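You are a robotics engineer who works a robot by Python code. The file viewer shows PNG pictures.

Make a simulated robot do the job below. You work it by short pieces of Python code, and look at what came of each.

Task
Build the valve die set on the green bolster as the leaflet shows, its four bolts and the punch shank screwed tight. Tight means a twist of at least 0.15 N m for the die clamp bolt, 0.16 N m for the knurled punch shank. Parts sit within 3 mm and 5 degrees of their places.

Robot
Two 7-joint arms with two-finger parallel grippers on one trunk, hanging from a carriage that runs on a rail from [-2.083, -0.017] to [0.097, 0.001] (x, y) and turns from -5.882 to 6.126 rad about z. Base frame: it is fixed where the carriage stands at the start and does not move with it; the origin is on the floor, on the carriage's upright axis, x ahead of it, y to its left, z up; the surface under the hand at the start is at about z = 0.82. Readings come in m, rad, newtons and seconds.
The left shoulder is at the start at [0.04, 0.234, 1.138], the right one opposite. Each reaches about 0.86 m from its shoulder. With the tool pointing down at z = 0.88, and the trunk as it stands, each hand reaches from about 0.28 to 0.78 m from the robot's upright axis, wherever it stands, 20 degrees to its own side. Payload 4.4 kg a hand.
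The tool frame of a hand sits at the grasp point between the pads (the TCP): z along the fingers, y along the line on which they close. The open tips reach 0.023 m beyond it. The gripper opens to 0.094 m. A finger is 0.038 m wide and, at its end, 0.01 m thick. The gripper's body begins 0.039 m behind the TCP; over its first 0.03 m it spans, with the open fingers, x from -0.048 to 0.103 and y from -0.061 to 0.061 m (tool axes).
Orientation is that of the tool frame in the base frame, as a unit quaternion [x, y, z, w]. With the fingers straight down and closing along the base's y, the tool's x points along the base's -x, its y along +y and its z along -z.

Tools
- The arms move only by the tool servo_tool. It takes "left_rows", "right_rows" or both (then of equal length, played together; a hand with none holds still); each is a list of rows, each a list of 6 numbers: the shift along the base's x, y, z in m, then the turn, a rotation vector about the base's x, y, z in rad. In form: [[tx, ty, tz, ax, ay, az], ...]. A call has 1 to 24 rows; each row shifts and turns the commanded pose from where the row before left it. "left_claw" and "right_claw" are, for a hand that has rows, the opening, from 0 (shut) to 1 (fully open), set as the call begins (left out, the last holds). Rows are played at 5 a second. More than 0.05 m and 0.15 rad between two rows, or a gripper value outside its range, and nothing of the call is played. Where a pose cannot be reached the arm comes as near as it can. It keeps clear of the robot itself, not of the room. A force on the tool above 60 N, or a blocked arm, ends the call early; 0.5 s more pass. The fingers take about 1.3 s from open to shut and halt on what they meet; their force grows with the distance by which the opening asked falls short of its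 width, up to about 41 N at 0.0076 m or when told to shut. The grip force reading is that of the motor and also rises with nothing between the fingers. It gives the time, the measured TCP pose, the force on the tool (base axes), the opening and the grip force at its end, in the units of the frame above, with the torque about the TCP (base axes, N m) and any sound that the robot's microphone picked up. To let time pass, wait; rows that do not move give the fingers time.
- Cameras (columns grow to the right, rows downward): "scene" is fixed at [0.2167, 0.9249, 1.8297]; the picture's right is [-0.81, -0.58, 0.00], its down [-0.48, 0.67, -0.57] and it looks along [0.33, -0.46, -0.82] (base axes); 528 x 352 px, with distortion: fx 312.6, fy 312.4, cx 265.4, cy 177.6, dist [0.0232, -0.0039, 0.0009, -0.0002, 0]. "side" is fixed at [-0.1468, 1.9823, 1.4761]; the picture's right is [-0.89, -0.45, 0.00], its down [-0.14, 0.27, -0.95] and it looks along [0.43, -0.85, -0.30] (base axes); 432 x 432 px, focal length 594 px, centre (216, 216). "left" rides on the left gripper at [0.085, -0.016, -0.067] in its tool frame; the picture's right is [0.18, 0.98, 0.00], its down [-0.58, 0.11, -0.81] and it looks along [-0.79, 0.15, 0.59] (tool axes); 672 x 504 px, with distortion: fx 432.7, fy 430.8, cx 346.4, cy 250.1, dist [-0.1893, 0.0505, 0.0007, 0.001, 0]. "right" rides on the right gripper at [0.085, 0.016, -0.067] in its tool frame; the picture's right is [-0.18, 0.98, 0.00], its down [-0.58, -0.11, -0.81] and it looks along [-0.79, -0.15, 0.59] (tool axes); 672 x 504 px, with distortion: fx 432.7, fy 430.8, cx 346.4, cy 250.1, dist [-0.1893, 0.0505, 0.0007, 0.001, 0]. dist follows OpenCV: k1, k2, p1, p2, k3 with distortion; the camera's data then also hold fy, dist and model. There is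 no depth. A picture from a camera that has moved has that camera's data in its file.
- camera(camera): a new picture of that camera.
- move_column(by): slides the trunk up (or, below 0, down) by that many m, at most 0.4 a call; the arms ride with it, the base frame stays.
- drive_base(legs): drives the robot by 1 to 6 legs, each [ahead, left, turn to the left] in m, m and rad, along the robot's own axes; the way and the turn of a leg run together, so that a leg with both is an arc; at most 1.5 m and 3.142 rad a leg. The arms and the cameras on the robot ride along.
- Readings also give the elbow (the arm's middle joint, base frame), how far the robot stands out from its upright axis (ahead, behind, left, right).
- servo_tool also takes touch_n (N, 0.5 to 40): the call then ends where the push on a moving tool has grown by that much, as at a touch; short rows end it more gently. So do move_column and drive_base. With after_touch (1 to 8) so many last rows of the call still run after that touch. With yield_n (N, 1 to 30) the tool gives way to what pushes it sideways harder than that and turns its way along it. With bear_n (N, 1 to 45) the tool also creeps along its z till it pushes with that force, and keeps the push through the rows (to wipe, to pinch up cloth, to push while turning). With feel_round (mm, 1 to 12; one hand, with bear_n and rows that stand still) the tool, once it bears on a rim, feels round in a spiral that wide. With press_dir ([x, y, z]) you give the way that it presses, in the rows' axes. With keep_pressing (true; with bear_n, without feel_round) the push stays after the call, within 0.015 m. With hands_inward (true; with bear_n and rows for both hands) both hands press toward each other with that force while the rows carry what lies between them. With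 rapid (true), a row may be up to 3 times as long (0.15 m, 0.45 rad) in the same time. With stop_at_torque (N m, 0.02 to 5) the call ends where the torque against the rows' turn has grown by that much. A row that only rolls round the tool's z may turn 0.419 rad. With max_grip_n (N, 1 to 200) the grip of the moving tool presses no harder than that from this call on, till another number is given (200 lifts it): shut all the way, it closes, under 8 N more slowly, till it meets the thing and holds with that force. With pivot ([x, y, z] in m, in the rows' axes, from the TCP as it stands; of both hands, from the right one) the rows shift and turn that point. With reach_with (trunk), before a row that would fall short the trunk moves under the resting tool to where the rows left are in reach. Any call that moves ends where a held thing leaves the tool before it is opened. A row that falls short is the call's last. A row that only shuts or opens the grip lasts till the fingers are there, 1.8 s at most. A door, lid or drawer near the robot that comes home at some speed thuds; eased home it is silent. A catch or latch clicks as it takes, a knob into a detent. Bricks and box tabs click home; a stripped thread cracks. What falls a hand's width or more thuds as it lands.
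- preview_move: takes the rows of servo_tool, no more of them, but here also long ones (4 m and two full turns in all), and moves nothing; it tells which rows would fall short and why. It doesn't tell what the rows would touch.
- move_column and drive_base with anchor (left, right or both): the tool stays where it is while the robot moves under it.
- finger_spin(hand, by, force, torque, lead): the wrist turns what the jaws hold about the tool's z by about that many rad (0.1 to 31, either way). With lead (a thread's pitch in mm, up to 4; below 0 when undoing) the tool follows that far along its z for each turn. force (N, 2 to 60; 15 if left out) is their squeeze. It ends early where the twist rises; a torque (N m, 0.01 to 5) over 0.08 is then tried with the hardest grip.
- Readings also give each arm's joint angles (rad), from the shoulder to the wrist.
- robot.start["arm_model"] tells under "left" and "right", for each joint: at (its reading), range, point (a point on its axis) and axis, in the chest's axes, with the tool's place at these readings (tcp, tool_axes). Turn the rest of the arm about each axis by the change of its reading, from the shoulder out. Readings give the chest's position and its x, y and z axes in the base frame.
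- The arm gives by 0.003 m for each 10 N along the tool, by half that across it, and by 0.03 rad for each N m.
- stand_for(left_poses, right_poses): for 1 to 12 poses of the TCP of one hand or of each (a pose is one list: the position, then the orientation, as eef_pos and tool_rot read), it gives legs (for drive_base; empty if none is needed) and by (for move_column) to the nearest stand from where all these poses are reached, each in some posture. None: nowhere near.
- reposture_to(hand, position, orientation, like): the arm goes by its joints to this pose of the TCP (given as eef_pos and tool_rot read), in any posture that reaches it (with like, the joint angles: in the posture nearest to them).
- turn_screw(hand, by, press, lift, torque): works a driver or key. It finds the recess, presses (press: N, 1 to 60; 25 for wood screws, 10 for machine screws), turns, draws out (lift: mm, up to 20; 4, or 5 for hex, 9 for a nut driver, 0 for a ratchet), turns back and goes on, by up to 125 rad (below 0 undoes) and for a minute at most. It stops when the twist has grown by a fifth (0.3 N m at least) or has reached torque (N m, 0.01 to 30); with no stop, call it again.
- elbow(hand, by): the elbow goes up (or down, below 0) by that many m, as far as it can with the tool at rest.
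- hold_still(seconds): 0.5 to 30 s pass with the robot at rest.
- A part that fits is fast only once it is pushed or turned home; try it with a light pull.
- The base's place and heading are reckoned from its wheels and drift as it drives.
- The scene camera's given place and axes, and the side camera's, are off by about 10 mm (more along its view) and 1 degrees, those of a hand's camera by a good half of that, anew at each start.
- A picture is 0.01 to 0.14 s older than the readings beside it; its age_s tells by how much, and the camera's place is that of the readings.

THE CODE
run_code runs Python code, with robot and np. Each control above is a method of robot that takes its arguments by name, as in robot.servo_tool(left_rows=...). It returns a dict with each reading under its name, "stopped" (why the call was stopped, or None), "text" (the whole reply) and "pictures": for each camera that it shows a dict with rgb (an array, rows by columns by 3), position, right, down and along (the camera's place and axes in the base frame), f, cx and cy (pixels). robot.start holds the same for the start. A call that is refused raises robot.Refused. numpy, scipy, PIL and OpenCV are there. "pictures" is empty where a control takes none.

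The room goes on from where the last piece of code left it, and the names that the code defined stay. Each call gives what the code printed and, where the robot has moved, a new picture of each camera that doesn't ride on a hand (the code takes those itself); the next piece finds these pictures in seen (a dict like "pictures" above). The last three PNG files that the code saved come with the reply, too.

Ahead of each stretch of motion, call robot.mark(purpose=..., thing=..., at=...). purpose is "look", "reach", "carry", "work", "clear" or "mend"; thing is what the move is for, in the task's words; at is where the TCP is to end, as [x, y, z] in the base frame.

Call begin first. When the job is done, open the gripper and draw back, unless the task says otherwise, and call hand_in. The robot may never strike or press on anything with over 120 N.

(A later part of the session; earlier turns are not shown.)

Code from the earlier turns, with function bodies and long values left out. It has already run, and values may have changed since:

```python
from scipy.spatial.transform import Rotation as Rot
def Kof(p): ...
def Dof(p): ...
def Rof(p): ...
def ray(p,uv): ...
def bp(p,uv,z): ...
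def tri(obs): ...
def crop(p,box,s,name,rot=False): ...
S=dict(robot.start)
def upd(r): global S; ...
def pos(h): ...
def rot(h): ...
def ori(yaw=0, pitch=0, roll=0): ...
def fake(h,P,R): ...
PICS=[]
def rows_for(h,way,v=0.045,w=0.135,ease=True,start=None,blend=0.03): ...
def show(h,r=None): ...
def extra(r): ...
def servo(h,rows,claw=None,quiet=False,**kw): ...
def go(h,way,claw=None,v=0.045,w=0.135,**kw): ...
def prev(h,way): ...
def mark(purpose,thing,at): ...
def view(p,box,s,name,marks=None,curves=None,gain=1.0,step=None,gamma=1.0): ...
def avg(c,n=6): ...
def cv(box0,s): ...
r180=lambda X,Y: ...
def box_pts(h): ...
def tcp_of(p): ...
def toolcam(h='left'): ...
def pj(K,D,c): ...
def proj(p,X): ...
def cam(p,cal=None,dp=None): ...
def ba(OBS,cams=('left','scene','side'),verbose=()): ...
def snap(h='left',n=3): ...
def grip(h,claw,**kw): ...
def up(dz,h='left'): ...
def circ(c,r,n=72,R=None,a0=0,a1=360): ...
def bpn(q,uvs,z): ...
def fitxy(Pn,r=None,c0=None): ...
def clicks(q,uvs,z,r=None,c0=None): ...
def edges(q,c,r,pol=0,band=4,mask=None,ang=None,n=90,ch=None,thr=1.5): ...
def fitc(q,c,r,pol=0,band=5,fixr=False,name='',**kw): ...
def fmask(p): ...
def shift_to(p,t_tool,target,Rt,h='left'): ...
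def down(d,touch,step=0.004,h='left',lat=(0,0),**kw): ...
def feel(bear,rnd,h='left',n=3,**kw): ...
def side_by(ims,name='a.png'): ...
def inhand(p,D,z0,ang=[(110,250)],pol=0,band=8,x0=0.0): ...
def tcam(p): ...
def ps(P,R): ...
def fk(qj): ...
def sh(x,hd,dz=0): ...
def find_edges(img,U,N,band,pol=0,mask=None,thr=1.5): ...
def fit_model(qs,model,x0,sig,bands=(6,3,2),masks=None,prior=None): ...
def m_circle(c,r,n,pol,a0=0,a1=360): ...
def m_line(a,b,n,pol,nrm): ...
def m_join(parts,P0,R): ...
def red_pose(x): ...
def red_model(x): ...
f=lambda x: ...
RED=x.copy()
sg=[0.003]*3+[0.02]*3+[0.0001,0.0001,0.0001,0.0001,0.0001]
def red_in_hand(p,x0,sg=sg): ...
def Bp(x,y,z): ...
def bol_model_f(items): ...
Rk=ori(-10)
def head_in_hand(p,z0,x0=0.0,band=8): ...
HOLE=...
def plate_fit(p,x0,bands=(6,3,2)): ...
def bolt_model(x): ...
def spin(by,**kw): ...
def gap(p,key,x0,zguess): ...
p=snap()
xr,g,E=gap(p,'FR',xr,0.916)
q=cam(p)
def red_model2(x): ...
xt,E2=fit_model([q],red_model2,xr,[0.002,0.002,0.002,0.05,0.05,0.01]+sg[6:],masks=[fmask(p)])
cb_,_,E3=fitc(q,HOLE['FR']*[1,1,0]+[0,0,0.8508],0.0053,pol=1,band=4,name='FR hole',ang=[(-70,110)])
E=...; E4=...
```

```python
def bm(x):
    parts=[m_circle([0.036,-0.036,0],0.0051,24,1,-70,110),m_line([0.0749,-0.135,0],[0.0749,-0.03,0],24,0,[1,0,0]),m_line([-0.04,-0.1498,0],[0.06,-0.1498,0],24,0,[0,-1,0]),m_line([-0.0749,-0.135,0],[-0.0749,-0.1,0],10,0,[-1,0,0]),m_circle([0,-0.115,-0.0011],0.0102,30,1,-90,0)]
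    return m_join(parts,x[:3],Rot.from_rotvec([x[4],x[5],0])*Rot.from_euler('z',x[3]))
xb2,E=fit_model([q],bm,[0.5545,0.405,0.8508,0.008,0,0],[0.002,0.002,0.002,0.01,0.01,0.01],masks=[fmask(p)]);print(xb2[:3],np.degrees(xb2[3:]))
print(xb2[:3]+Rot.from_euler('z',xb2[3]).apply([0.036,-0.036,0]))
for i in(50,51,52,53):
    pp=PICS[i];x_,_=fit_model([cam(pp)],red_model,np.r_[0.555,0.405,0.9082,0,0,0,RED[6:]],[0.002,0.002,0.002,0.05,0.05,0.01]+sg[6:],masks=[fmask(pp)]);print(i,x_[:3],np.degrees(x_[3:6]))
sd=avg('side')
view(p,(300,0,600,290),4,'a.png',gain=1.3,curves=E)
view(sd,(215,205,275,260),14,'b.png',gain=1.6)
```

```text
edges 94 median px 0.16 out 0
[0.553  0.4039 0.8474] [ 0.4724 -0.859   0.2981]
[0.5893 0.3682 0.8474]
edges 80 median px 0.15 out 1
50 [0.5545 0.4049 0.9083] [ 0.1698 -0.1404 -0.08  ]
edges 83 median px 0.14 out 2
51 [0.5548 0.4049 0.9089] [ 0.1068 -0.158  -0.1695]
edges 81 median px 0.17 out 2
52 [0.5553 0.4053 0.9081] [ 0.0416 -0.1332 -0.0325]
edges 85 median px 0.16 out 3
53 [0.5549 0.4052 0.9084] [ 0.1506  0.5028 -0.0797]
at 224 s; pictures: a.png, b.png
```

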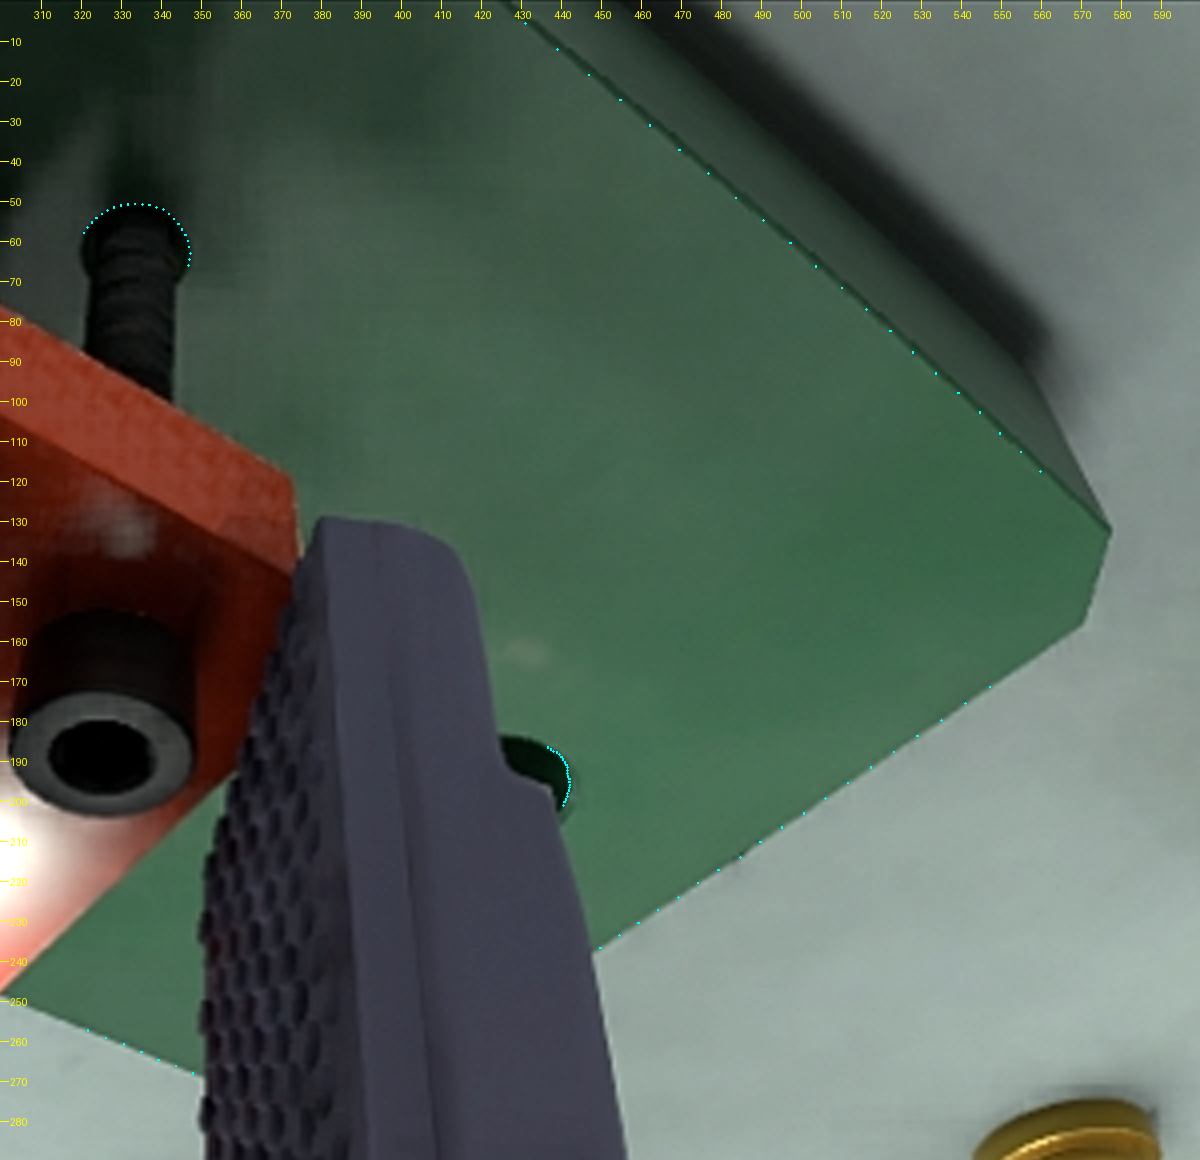

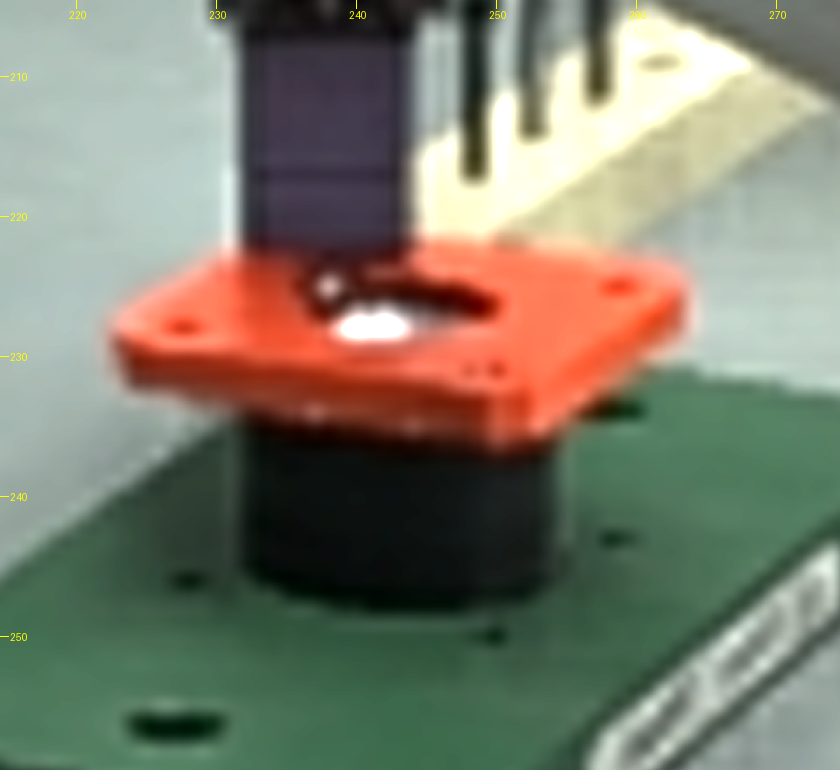

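```python
mark('mend','die clamp bolt',up(0.0013))
r=servo('left',[[0,0,0.001,0,0,0],[0]*6,[0]*6,[0]*6],claw=0,max_grip_n=15)
r=servo('left',[[0,0,0.00007,0,0,0.36]]*7)
p=snap();q=cam(p)
x_,E=fit_model([q],red_model,np.r_[0.555,0.405,0.9082,0,0,0,RED[6:]],[0.002,0.002,0.002,0.05,0.05,0.01]+sg[6:],masks=[fmask(p)]);print(x_[:3],np.degrees(x_[3:6]))
view(p,(140,0,660,260),2.8,'a.png',gain=1.4,curves=E)
```

```text
left t 224.6 pos [0.5906 0.3696 0.9329] yaw/-pitch/roll [-154.7    -0.82   -0.54] F [-0.3, -0.6, 0.3] T [0.0, 0.02, 0.01] w 0.0124 g 13.7 | stop: None
left t 227.0 pos [0.5906 0.3698 0.9334] yaw/-pitch/roll [-10.44  -0.84  -0.38] F [3.9, 2.6, -3.6] T [0.07, -0.05, 0.01] w 0.012 g 12.1 | stop: None
pic 55 tcp [0.5904 0.3694 0.9339]
edges 73 median px 0.14 out 1
[0.5547 0.4057 0.9089] [0.0355 0.0213 0.0693]
at 227 s; pictures: scene, side, a.png
```

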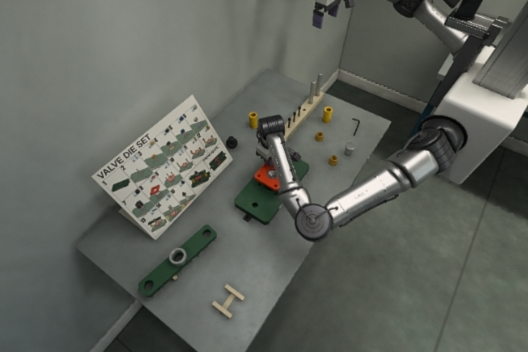

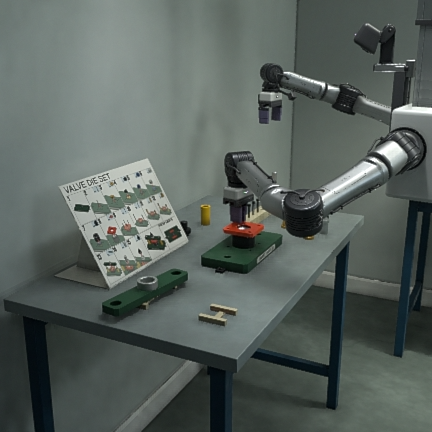

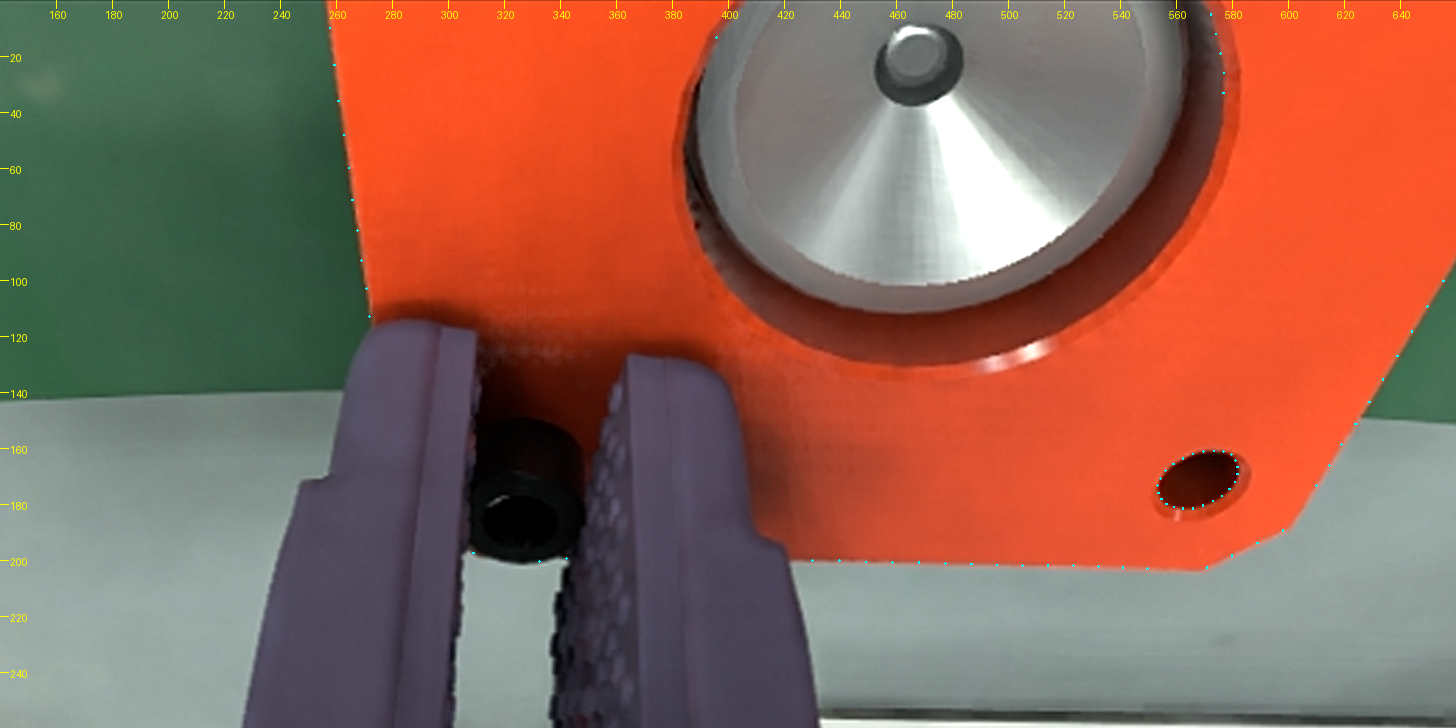

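```python
xr=np.r_[x_[:3],0,0,x_[5],RED[6:]]
def reach_bolt(y,via):
    T=np.array([0.6566,y,0.9153])
    mark('reach','die clamp bolt',T)
    go('left',via+[(T+[0,0.004,0.028],Rk),(T+[0,0,0.012],Rk)],v=0.04,claw=0.3)
    go('left',[(T,Rk)],v=0.008)
    p=snap();zt=p['P'][2]-0.8978
    c,c2,cu=head_in_hand(p,zt,band=12)
    return p,c,cu
mark('clear','die clamp bolt',up(0.02))
servo('left',[[0]*6],claw=0.22)
p,c,cu=reach_bolt(0.136,[(up(0.022),None)])
view(p,(260,40,400,240),4,'a.png',gain=1.6,curves=cu)
```

```text
left t 228.6 pos [0.5907 0.3699 0.9325] yaw/-pitch/roll [-10.44  -0.95  -0.37] F [-0.8, 0.0, -0.1] T [0.0, -0.03, -0.02] w 0.0211 g 0.2 | stop: None
left t 230.7 pos [0.6553 0.133  0.9301] yaw/-pitch/roll [-9.76  0.12  0.1 ] F [-0.4, -1.0, -0.2] T [0.0, -0.03, 0.05] w 0.028 g 0.2 | stop: None
left t 231.5 pos [0.6574 0.1361 0.9137] yaw/-pitch/roll [-9.87  0.11 -0.01] F [0.2, -0.3, -0.2] T [0.02, -0.03, 0.01] w 0.028 g 0.0 | stop: None
pic 56 tcp [0.6572 0.137  0.9135]
head far [ 0.0012 -0.0016  0.0157] D 13.00 mm err 0.02 n 27
head near [ 0.0013 -0.0019  0.0157] D 13.00 mm err 0.08 n 8
at 231 s; pictures: scene, side, a.png
```

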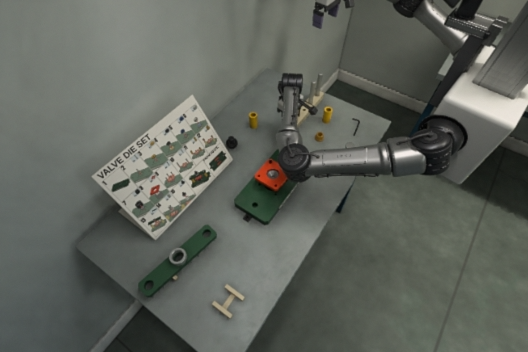

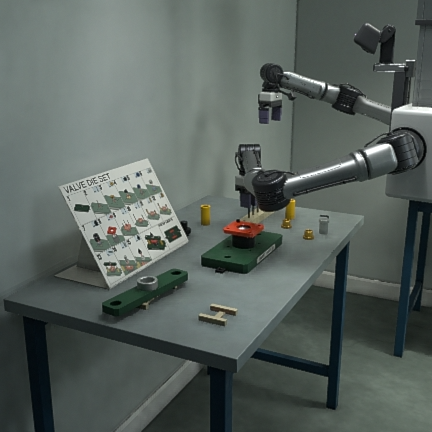

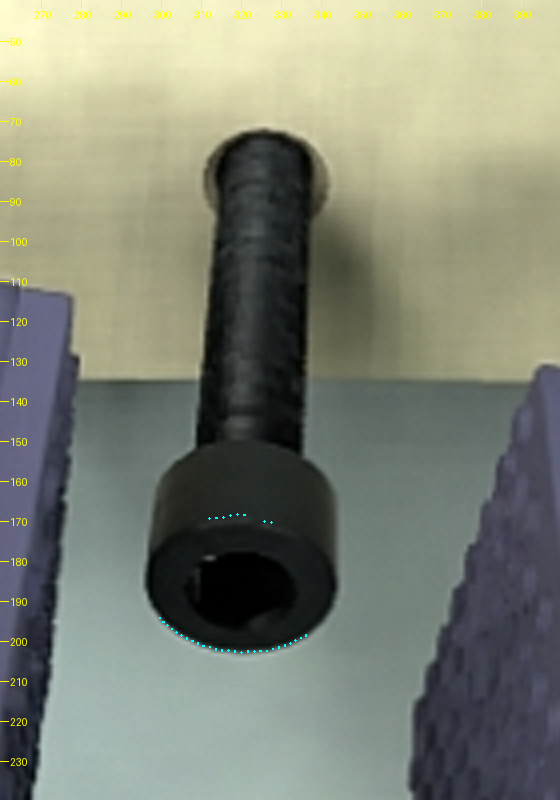

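```python
def red_model3(x):
    a,c,rh,rb,zc=x[6:11];parts=[]
    for k in range(4):
        Rk=Rot.from_euler('z',90*k,degrees=True)
        parts.append(m_line(Rk.apply([a,-a+c,0]),Rk.apply([a,a-c,0]),24,0,Rk.apply([1,0,0])))
        parts.append(m_line(Rk.apply([a,a-c,0]),Rk.apply([a-c,a,0]),4,0,Rk.apply([1,1,0])))
        parts.append(m_circle(Rk.apply([0.036,0.036,-zc]),rh,24,1))
    parts.append(m_circle([0,0,-zc],rb,20,0,130,230))
    return m_join(parts,*red_pose(x))
def plate_fit(p,x0,bands=(6,3,2),tilt=0.002):
    return fit_model([cam(p)],red_model3,x0,[0.002,0.002,0.0007,tilt,tilt,0.01]+sg[6:],masks=[fmask(p)],bands=bands)
SG={'FR':(1,-1),'FL':(1,1),'NR':(-1,-1),'NL':(-1,1)}
def hole_of(xr,key): return red_pose(xr)[1].apply([0.036*SG[key][0],0.036*SG[key][1],0])+xr[:3]
def take_bolt(c,key):
    d=rot('left').apply([c[0]-0.0002,c[1],c[2]-0.0163])
    servo('left',[[*d,0,0,0],[0]*6,[0]*6,[0]*6],claw=0,max_grip_n=200)
    pg=snap();zt=pg['P'][2]-0.8978
    c,c2,cu=head_in_hand(pg,zt)
    assert S['left_grip_width']>0.009
    T=hole_of(xr,key)+[0,0,0.098]
    mark('carry','die clamp bolt',T-[0,0,0.07])
    P0=pos('left')
    rows=rows_for('left',[(P0+[0,0,0.03],None)],v=0.015,ease=False)
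    rows+=rows_for('left',[(P0+[-0.01,0.03,0.09],Rk),(T+[0.005,-0.02,0.012],Rk),(T,Rk)],start=(P0+[0,0,0.03],rot('left')),v=0.04)
    servo('left',rows)
    p=snap();tc=tcam(p)
    t,_,E=fitc(tc,[c[0],0,zt+0.0701],0.004,pol=1,band=6,ang=[(-80,80)],fixr=True,name='tip')
    return pg,p,c,t,E
pg,p,c,t,E=take_bolt(c,'NL')
xr,E2=plate_fit(p,xr);print(xr[:3],np.degrees(xr[3:6]),hole_of(xr,'NL'))
view(p,(130,0,480,220),4,'a.png',gain=1.3,curves=[E,E2[0]])
```

```text
left t 232.4 pos [0.6567 0.1361 0.9143] yaw/-pitch/roll [-10.21   0.1   -0.12] F [0.8, -0.1, 0.1] T [0.05, 0.01, -0.01] w 0.0115 g 40.4 | stop: None
pic 57 tcp [0.6562 0.1361 0.9144]
head far [-0.0003  0.      0.0166] D 13.00 mm err 0.01 n 26
head near too few edges
left t 235.4 pos [0.5187 0.4405 1.0078] yaw/-pitch/roll [-10.21   0.22  -0.13] F [0.4, -0.2, -1.1] T [-0.04, -0.01, -0.04] w 0.0115 g 40.8 | stop: None
pic 58 tcp [0.5184 0.4409 1.008 ]
tip [-0.0005 -0.0005  0.0867] D 8.00 mm err 0.00 n 27
edges 161 median px 0.2 out 16
[0.555  0.4041 0.9084] [-0.0064 -0.0539  0.1685] [0.5189 0.44   0.9083]
at 235 s; pictures: scene, side, a.png
```

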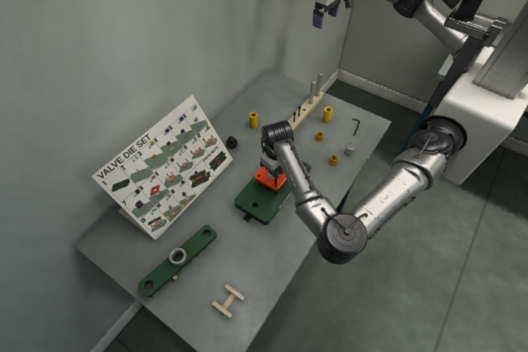

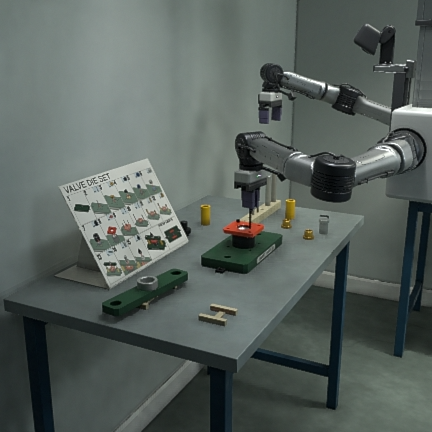

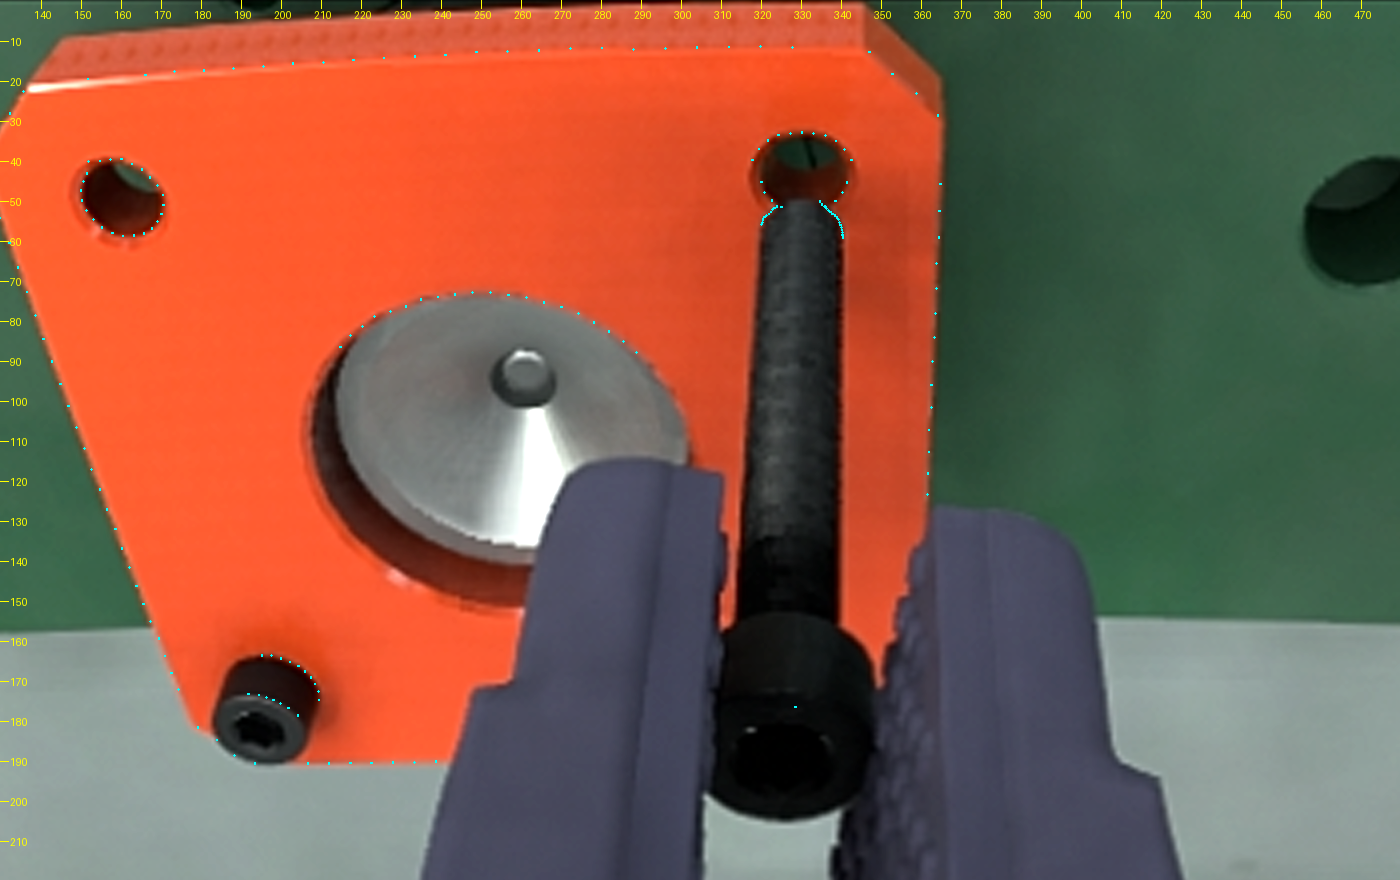

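```python
def bol_fit(p,items,x0=None,bands=(6,3,2)):
    x0=[0.554,0.405,0.8508,np.radians(0.45),0.0749,0.1498] if x0 is None else x0
    xb,E=fit_model([cam(p)],bol_model_f(items),x0,[0.002,0.002,0.0007,0.002,0.0001,0.0001],masks=[fmask(p)],bands=bands)
    print('bolster',xb[:3],np.degrees(xb[3]));return xb,E[0]
def bhole(xb,x,y): return xb[:3]+Rot.from_euler('z',xb[3]).apply([x,y,0])
xb,E3=bol_fit(p,['hL',('far',0.07,0.135),('left',-0.03,0.06),('far',-0.135,-0.085)])
for k in SG: print(k,hole_of(xr,k)-bhole(xb,0.036*SG[k][0],0.036*SG[k][1]))
tip=np.array([-0.0002,-0.0005,0.0875])
def aim_tip(p,tip,key,dz=0.0035):
    global xr
    h=hole_of(xr,key)
    T=shift_to(p,tip,h+[0,0,dz],Rk);d=T-pos('left');dr=(Rk*p['R'].inv()).as_rotvec()
    servo('left',[[*(d*[1,1,0.5]),*dr],[0,0,d[2]/2,0,0,0]])
    p=snap();xr,E2=plate_fit(p,xr,bands=(5,3,2))
    err=hole_of(xr,key)-(p['P']+p['R'].apply(tip));print('err',err)
    return p,err,E2[0]
p,err,E2=aim_tip(p,tip,'NL')
view(p,(280,0,390,110),7,'a.png',gain=1.3,curves=[E2])
```

```text
edges 97 median px 0.03 out 3
bolster [0.5542 0.4031 0.8511] 0.38110606576940514
FR [0.0007 0.0008 0.0573]
FL [0.0009 0.0008 0.0573]
NR [0.0007 0.0011 0.0573]
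NL [0.0009 0.0011 0.0573]
left t 236.2 pos [0.518  0.4412 0.9989] yaw/-pitch/roll [-9.64 -0.2   0.36] F [-0.1, -0.7, -0.8] T [-0.03, 0.0, -0.02] w 0.0115 g 40.9 | stop: None
pic 59 tcp [0.5175 0.4412 0.9993]
edges 162 median px 0.2 out 13
err [ 0.0003 -0.0007 -0.0039]
at 236 s; pictures: scene, side, a.png
```

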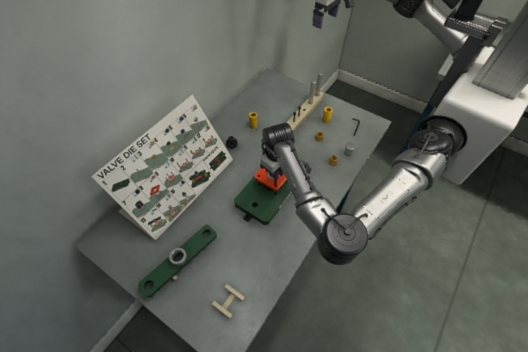

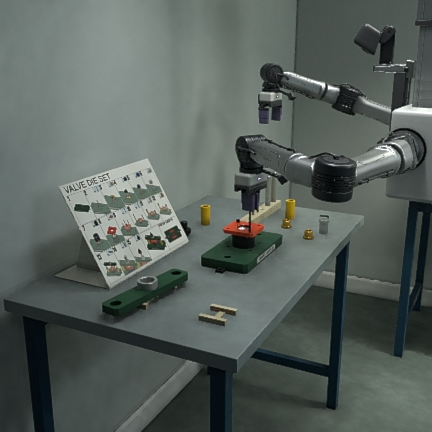

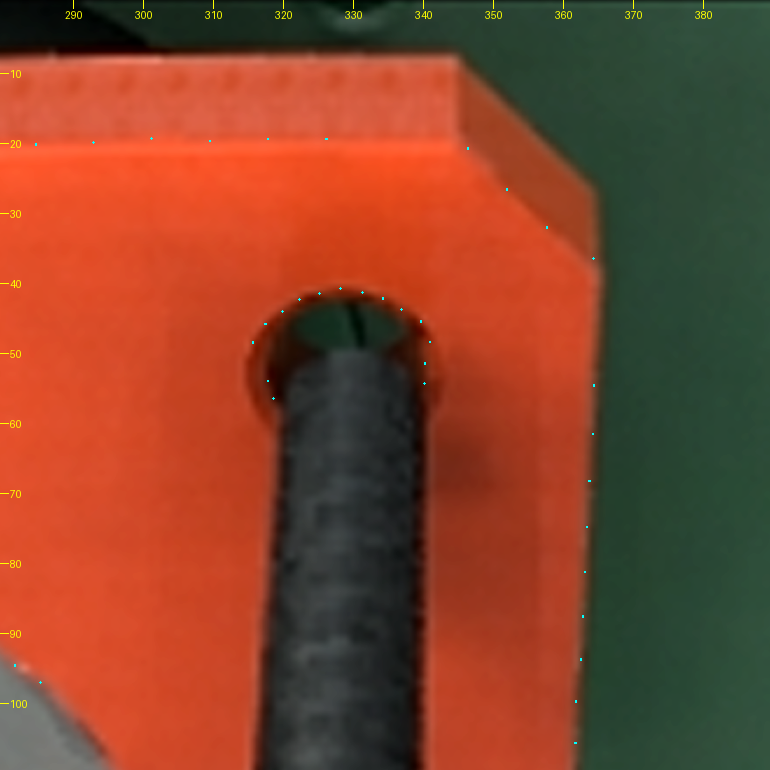

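```python
def feed(err,tip,key,drift=(-0.0005,-0.0005)):
    mark('work','die clamp bolt',hole_of(xr,key)+[0,0,0.025])
    rows=[[err[0],err[1],-0.001,0,0,0]]+[[0,0,-0.003,0,0,0]]*2+[[drift[0]/10,drift[1]/10,-0.005,0,0,0]]*10+[[0,0,-0.002,0,0,0]]*7
    servo('left',rows,touch_n=6)
    p=snap();print('tip',p['P']+p['R'].apply(tip));return p
p=feed(err,tip,'NL')
c,c2,cu=head_in_hand(p,0.0166)
xr,E2=plate_fit(p,xr);print(xr[:3],np.degrees(xr[3:6]),'hole in tool',p['R'].inv().apply(hole_of(xr,'NL')-p['P']))
view(p,(130,0,480,240),4,'a.png',gain=1.5,curves=cu)
```

```text
> stopped in row 18 (left hand): the force on the tool changed by as much as was asked; the commanded pose now lies on the row's line, as far along as the tool got
left t 240.2 pos [0.5165 0.4418 0.9375] yaw/-pitch/roll [-9.64 -0.2   0.36] F [1.8, 2.1, -0.9] T [0.04, -0.01, 0.0] w 0.0115 g 41.0 | stop: stopped in row 18 (left hand): the force on the tool changed by as much as was asked; the commanded pose now lies on the row's line, as far along as the tool got
pic 60 tcp [0.5169 0.4412 0.938 ]
tip [0.5174 0.4411 0.8505]
head far [-0.0001 -0.0001  0.0166] D 13.00 mm err 0.06 n 25
head near [-0.0001  0.0004  0.0166] D 13.00 mm err 0.05 n 13
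edges 134 median px 0.25 out 14
[0.5532 0.4067 0.91  ] [ 0.0819  0.2942 -0.0694] hole in tool [-0.      0.0015  0.0278]
at 240 s; pictures: scene, side, a.png
```

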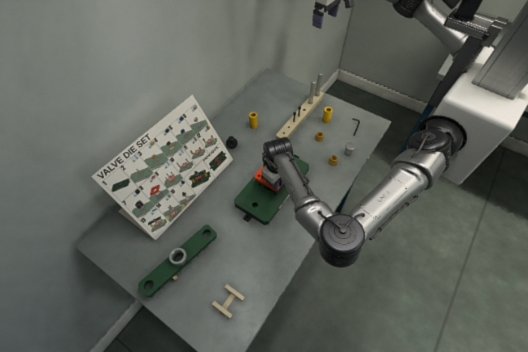

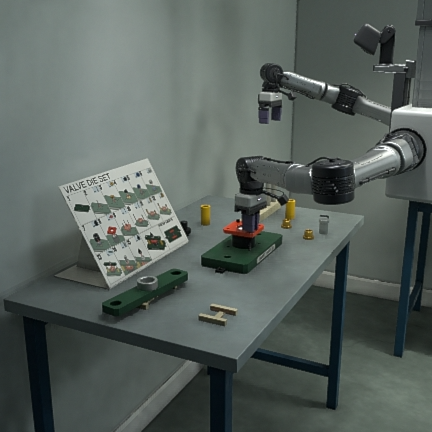

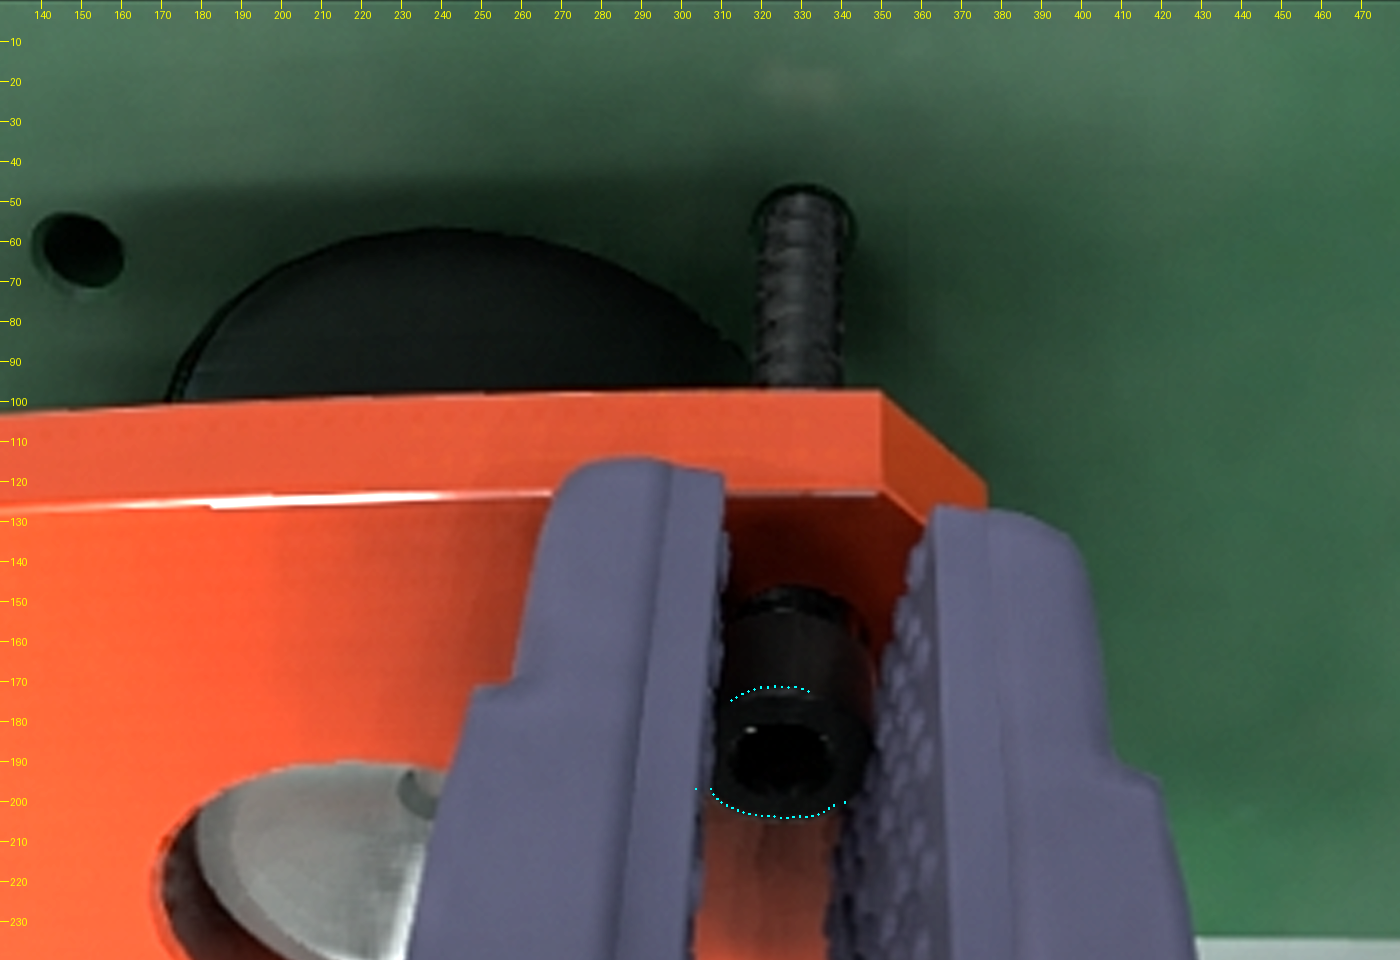

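```python
def j7(): return S['left_joint angles'][6]
def roll_rows(a,lead=0.0,first=None):
    """a>0: clockwise seen from above"""
    n=int(np.ceil(abs(a)/0.41));return [[0,0,-lead*1e-3*a/n/(2*np.pi),0,0,-a/n] for i in range(n)]
def stroke(a,lead=1.25,tq=0.12,**kw):
    r=servo('left',roll_rows(a,lead),stop_at_torque=tq,**kw);print('   j7',j7());return r
print(j7())
dr=(ori(-10)*p['R'].inv()).as_rotvec()
servo('left',[[0.0004,0,-0.0005,*dr]],max_grip_n=18)
a=j7()+2.7;TURN=a
r=stroke(a)
p=snap();c,c2,cu=head_in_hand(p,0.0166)
view(p,(130,0,480,240),4,'a.png',gain=1.5,curves=cu)
```

```text
0.438
left t 240.8 pos [0.5167 0.4418 0.9375] yaw/-pitch/roll [-10.21   0.12   0.1 ] F [-1.5, 0.7, 2.2] T [0.08, 0.01, -0.01] w 0.0119 g 17.0 | stop: None
left t 242.9 pos [0.517  0.4409 0.9355] yaw/-pitch/roll [170.71   0.1   -0.24] F [-1.1, 1.6, 3.4] T [0.05, 0.03, 0.02] w 0.012 g 18.3 | stop: None
   j7 -2.7
pic 61 tcp [0.5176 0.4407 0.9361]
head far [-0.0004  0.      0.0166] D 13.00 mm err 0.01 n 27
head near [-0.0009 -0.0001  0.0166] D 13.00 mm err 0.09 n 23
at 243 s; pictures: scene, side, a.png
```

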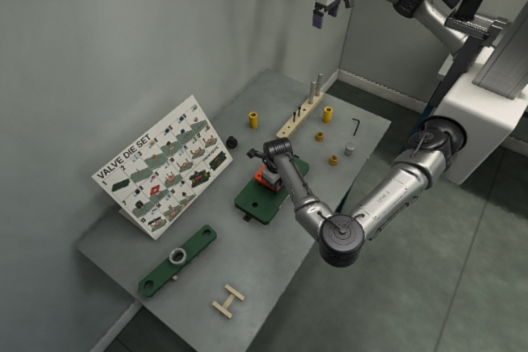

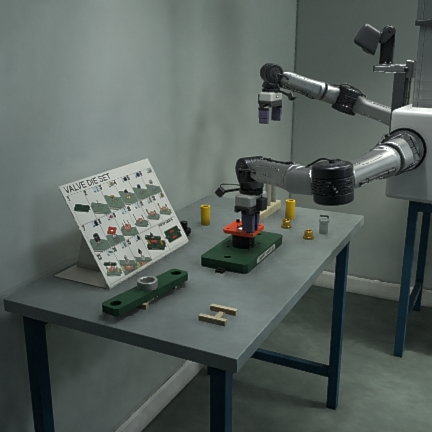

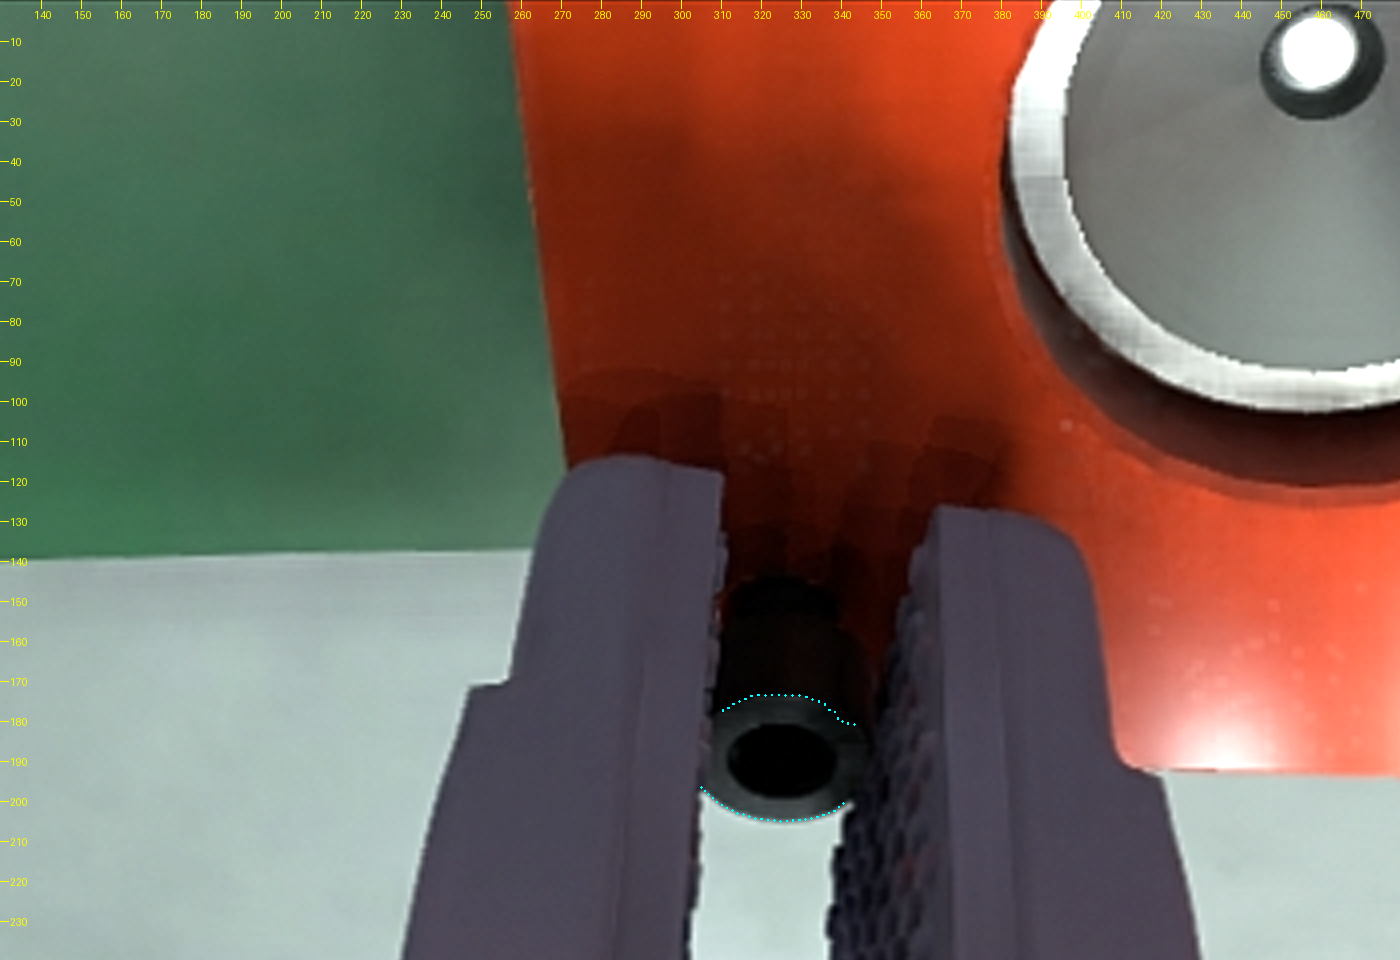

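```python
def regrip(back,f=18,dz=0.0):
    servo('left',[[0]*6],claw=0.225,quiet=True)
    rows=roll_rows(-back);rows[0][2]+=dz
    servo('left',rows,quiet=True)
    servo('left',[[0]*6],claw=0,max_grip_n=f,quiet=True)
for i in range(2):
    regrip(5.4,dz=0.0004 if i==0 else 0)
    r=stroke(5.4);TURN+=5.4
    if r['stopped']: break
p=snap();c,c2,cu=head_in_hand(p,0.0166)
x_,E2=plate_fit(p,np.r_[0.5545,0.4053,0.9085,0,0,0.002,RED[6:]],tilt=0.03);print(x_[:3],np.degrees(x_[3:6]),'hole in tool',p['R'].inv().apply(hole_of(x_,'NL')-p['P']),TURN)
view(p,(130,0,672,240),2.8,'a.png',gain=1.5,curves=cu+E2)
```

```text
left t 251.6 pos [0.5165 0.4397 0.9351] yaw/-pitch/roll [170.36  -0.26  -0.32] F [-0.1, 3.1, 0.3] T [0.05, -0.04, 0.01] w 0.012 g 16.0 | stop: None
   j7 -2.704
left t 260.1 pos [0.5173 0.4406 0.9338] yaw/-pitch/roll [170.48   0.     0.  ] F [0.0, -0.5, -0.1] T [0.02, -0.01, 0.01] w 0.0121 g 16.3 | stop: None
   j7 -2.705
pic 62 tcp [0.5174 0.4407 0.9336]
head far [-0.0021  0.0002  0.0166] D 13.00 mm err 0.01 n 27
head near [-0.0025  0.0001  0.0166] D 13.00 mm err 0.10 n 20
edges 86 median px 0.12 out 1
[0.5543 0.4057 0.909 ] [-0.1907 -0.1041  0.3921] hole in tool [ 0.0005 -0.0008  0.0248] 13.928
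at 260 s; pictures: scene, side, a.png
```

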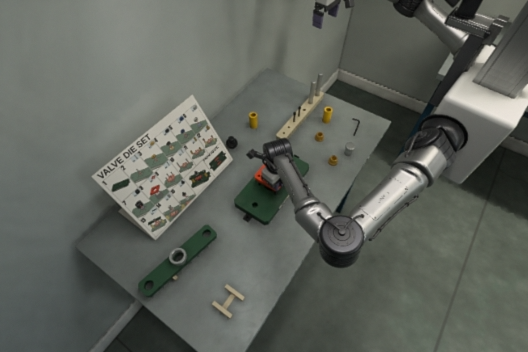

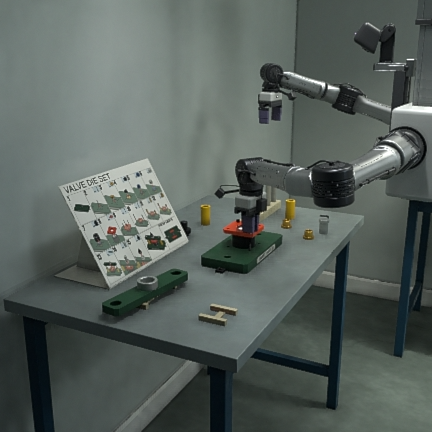

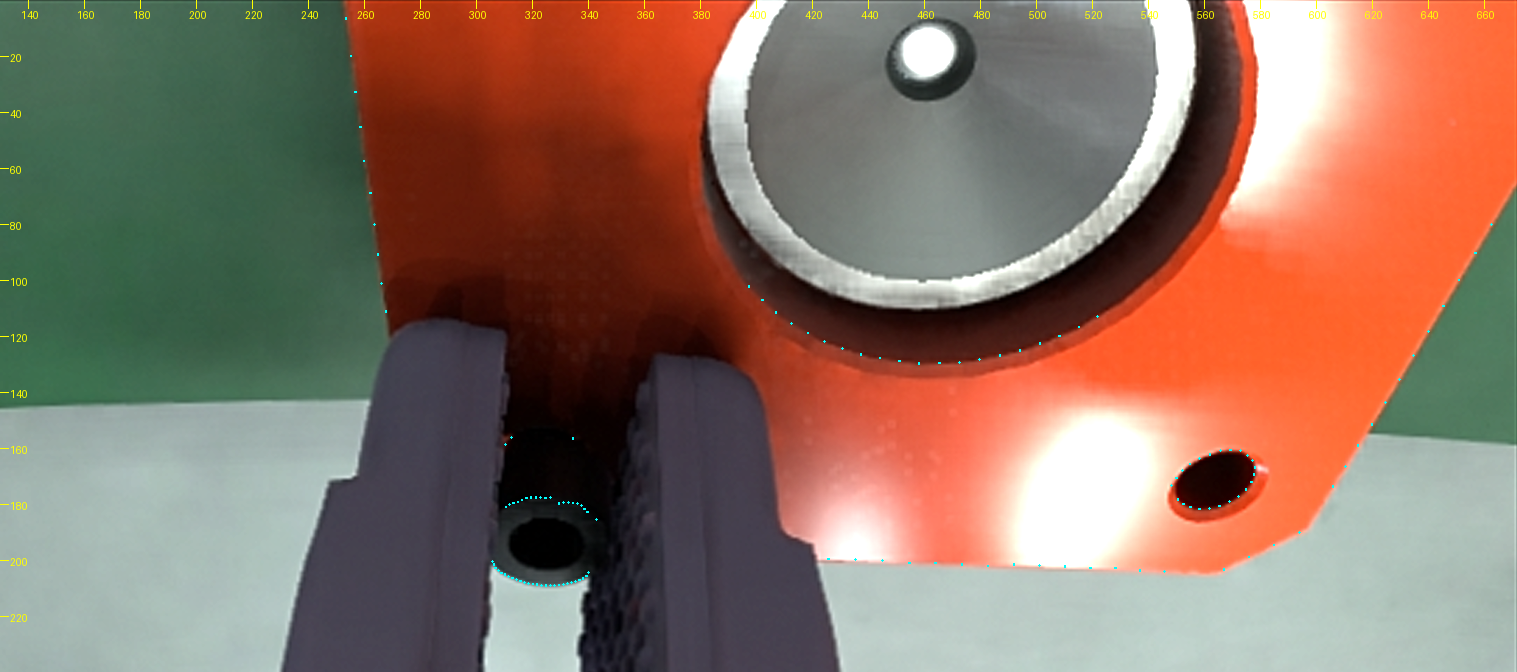

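```python
regrip(5.4,dz=0.0014)
r=stroke(5.4,tq=0.1);TURN+=5.4
p=snap();c,c2,cu=head_in_hand(p,0.0160)
x_,E2=plate_fit(p,x_,tilt=0.03);print(x_[:3],np.degrees(x_[3:6]),'hole in tool',p['R'].inv().apply(hole_of(x_,'NL')-p['P']),TURN)
regrip(5.4,f=12,dz=0.0003)
p=snap();c,c2,cu=head_in_hand(p,0.0160)
x_,E2=plate_fit(p,x_,tilt=0.03);print(x_[:3],np.degrees(x_[3:6]),'hole in tool',p['R'].inv().apply(hole_of(x_,'NL')-p['P']),TURN)
show('left')
view(p,(0,0,672,280),2.3,'a.png',gain=1.5,curves=cu+E2)
```

```text
left t 268.9 pos [0.5181 0.4392 0.9333] yaw/-pitch/roll [170.6    0.06  -0.69] F [0.7, 2.8, 0.4] T [0.01, 0.0, 0.04] w 0.0124 g 15.0 | stop: None
   j7 -2.7
pic 63 tcp [0.5184 0.4397 0.9333]
head far [-0.0006  0.      0.016 ] D 13.00 mm err 0.00 n 27
head near [-0.0013 -0.0001  0.016 ] D 13.00 mm err 0.11 n 22
edges 89 median px 0.14 out 2
[0.5547 0.405  0.9084] [-0.1392 -0.1791  0.4273] hole in tool [-0.0002 -0.0007  0.0251] 19.328000000000003
pic 64 tcp [0.5186 0.44   0.9338]
head far [-0.0005 -0.      0.016 ] D 13.00 mm err 0.01 n 27
head near [-0.001   0.0001  0.016 ] D 13.00 mm err 0.01 n 23
edges 91 median px 0.17 out 6
[0.5553 0.4056 0.9084] [ 0.2231 -0.0178  0.2643] hole in tool [-0.001  -0.001   0.0252] 19.328000000000003
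left t 273.9 pos [0.5187 0.4396 0.9337] yaw/-pitch/roll [120.25   0.03  -0.41] F [-0.7, -1.1, -0.2] T [0.03, -0.04, -0.01] w 0.0124 g 11.3 | stop: None
at 274 s; pictures: scene, side, a.png
```

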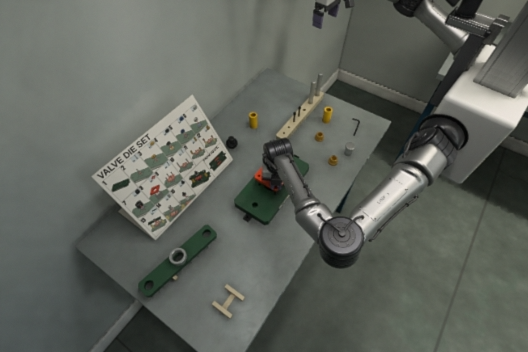

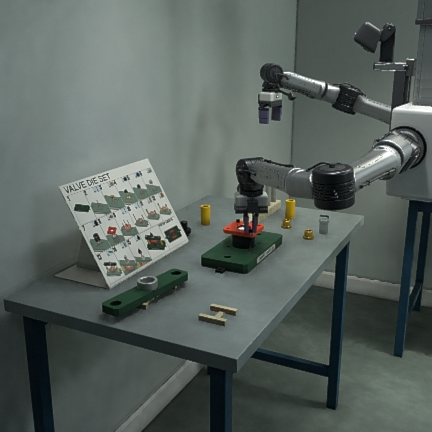

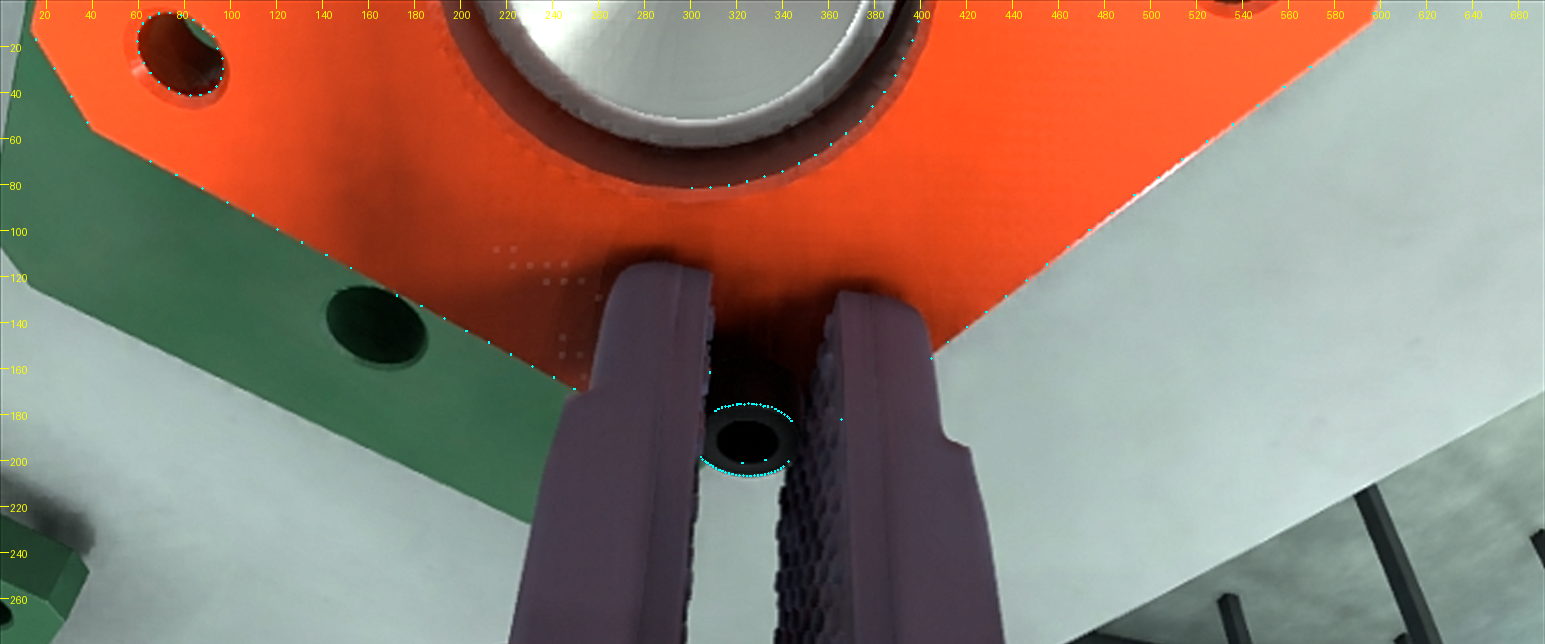

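```python
def slow_stroke(a,tq,step=0.25,lead=1.25,**kw):
    n=int(np.ceil(a/step));j0=j7()
    r=servo('left',[[0,0,-lead*1e-3*a/n/(2*np.pi),0,0,-a/n] for i in range(n)],stop_at_torque=tq,**kw);print('   turned',j0-j7(),'j7',j7());return r,j0-j7()
r,a=slow_stroke(5.4,0.06);TURN+=a
p=snap();c,c2,cu=head_in_hand(p,0.0160)
x_,E2=plate_fit(p,x_,tilt=0.03);print(x_[:3],np.degrees(x_[3:6]),'hole in tool',p['R'].inv().apply(hole_of(x_,'NL')-p['P']),TURN)
view(p,(0,0,672,280),2.3,'a.png',gain=1.5,curves=cu+E2)
```

```text
left t 279.2 pos [0.5179 0.44   0.9328] yaw/-pitch/roll [170.71   0.2   -0.36] F [1.6, 1.1, -0.2] T [-0.02, -0.03, 0.0] w 0.0122 g 10.3 | stop: None
   turned 5.402 j7 -2.702
pic 65 tcp [0.5178 0.4403 0.9329]
head far [ 0.0004 -0.0001  0.016 ] D 13.00 mm err 0.03 n 26
head near [-0.0002 -0.0002  0.016 ] D 13.00 mm err 0.10 n 23
edges 88 median px 0.15 out 2
[0.555  0.4054 0.9085] [-0.236   0.0269  0.2499] hole in tool [ 0.0008 -0.001   0.0245] 24.730000000000004
at 279 s; pictures: scene, side, a.png
```

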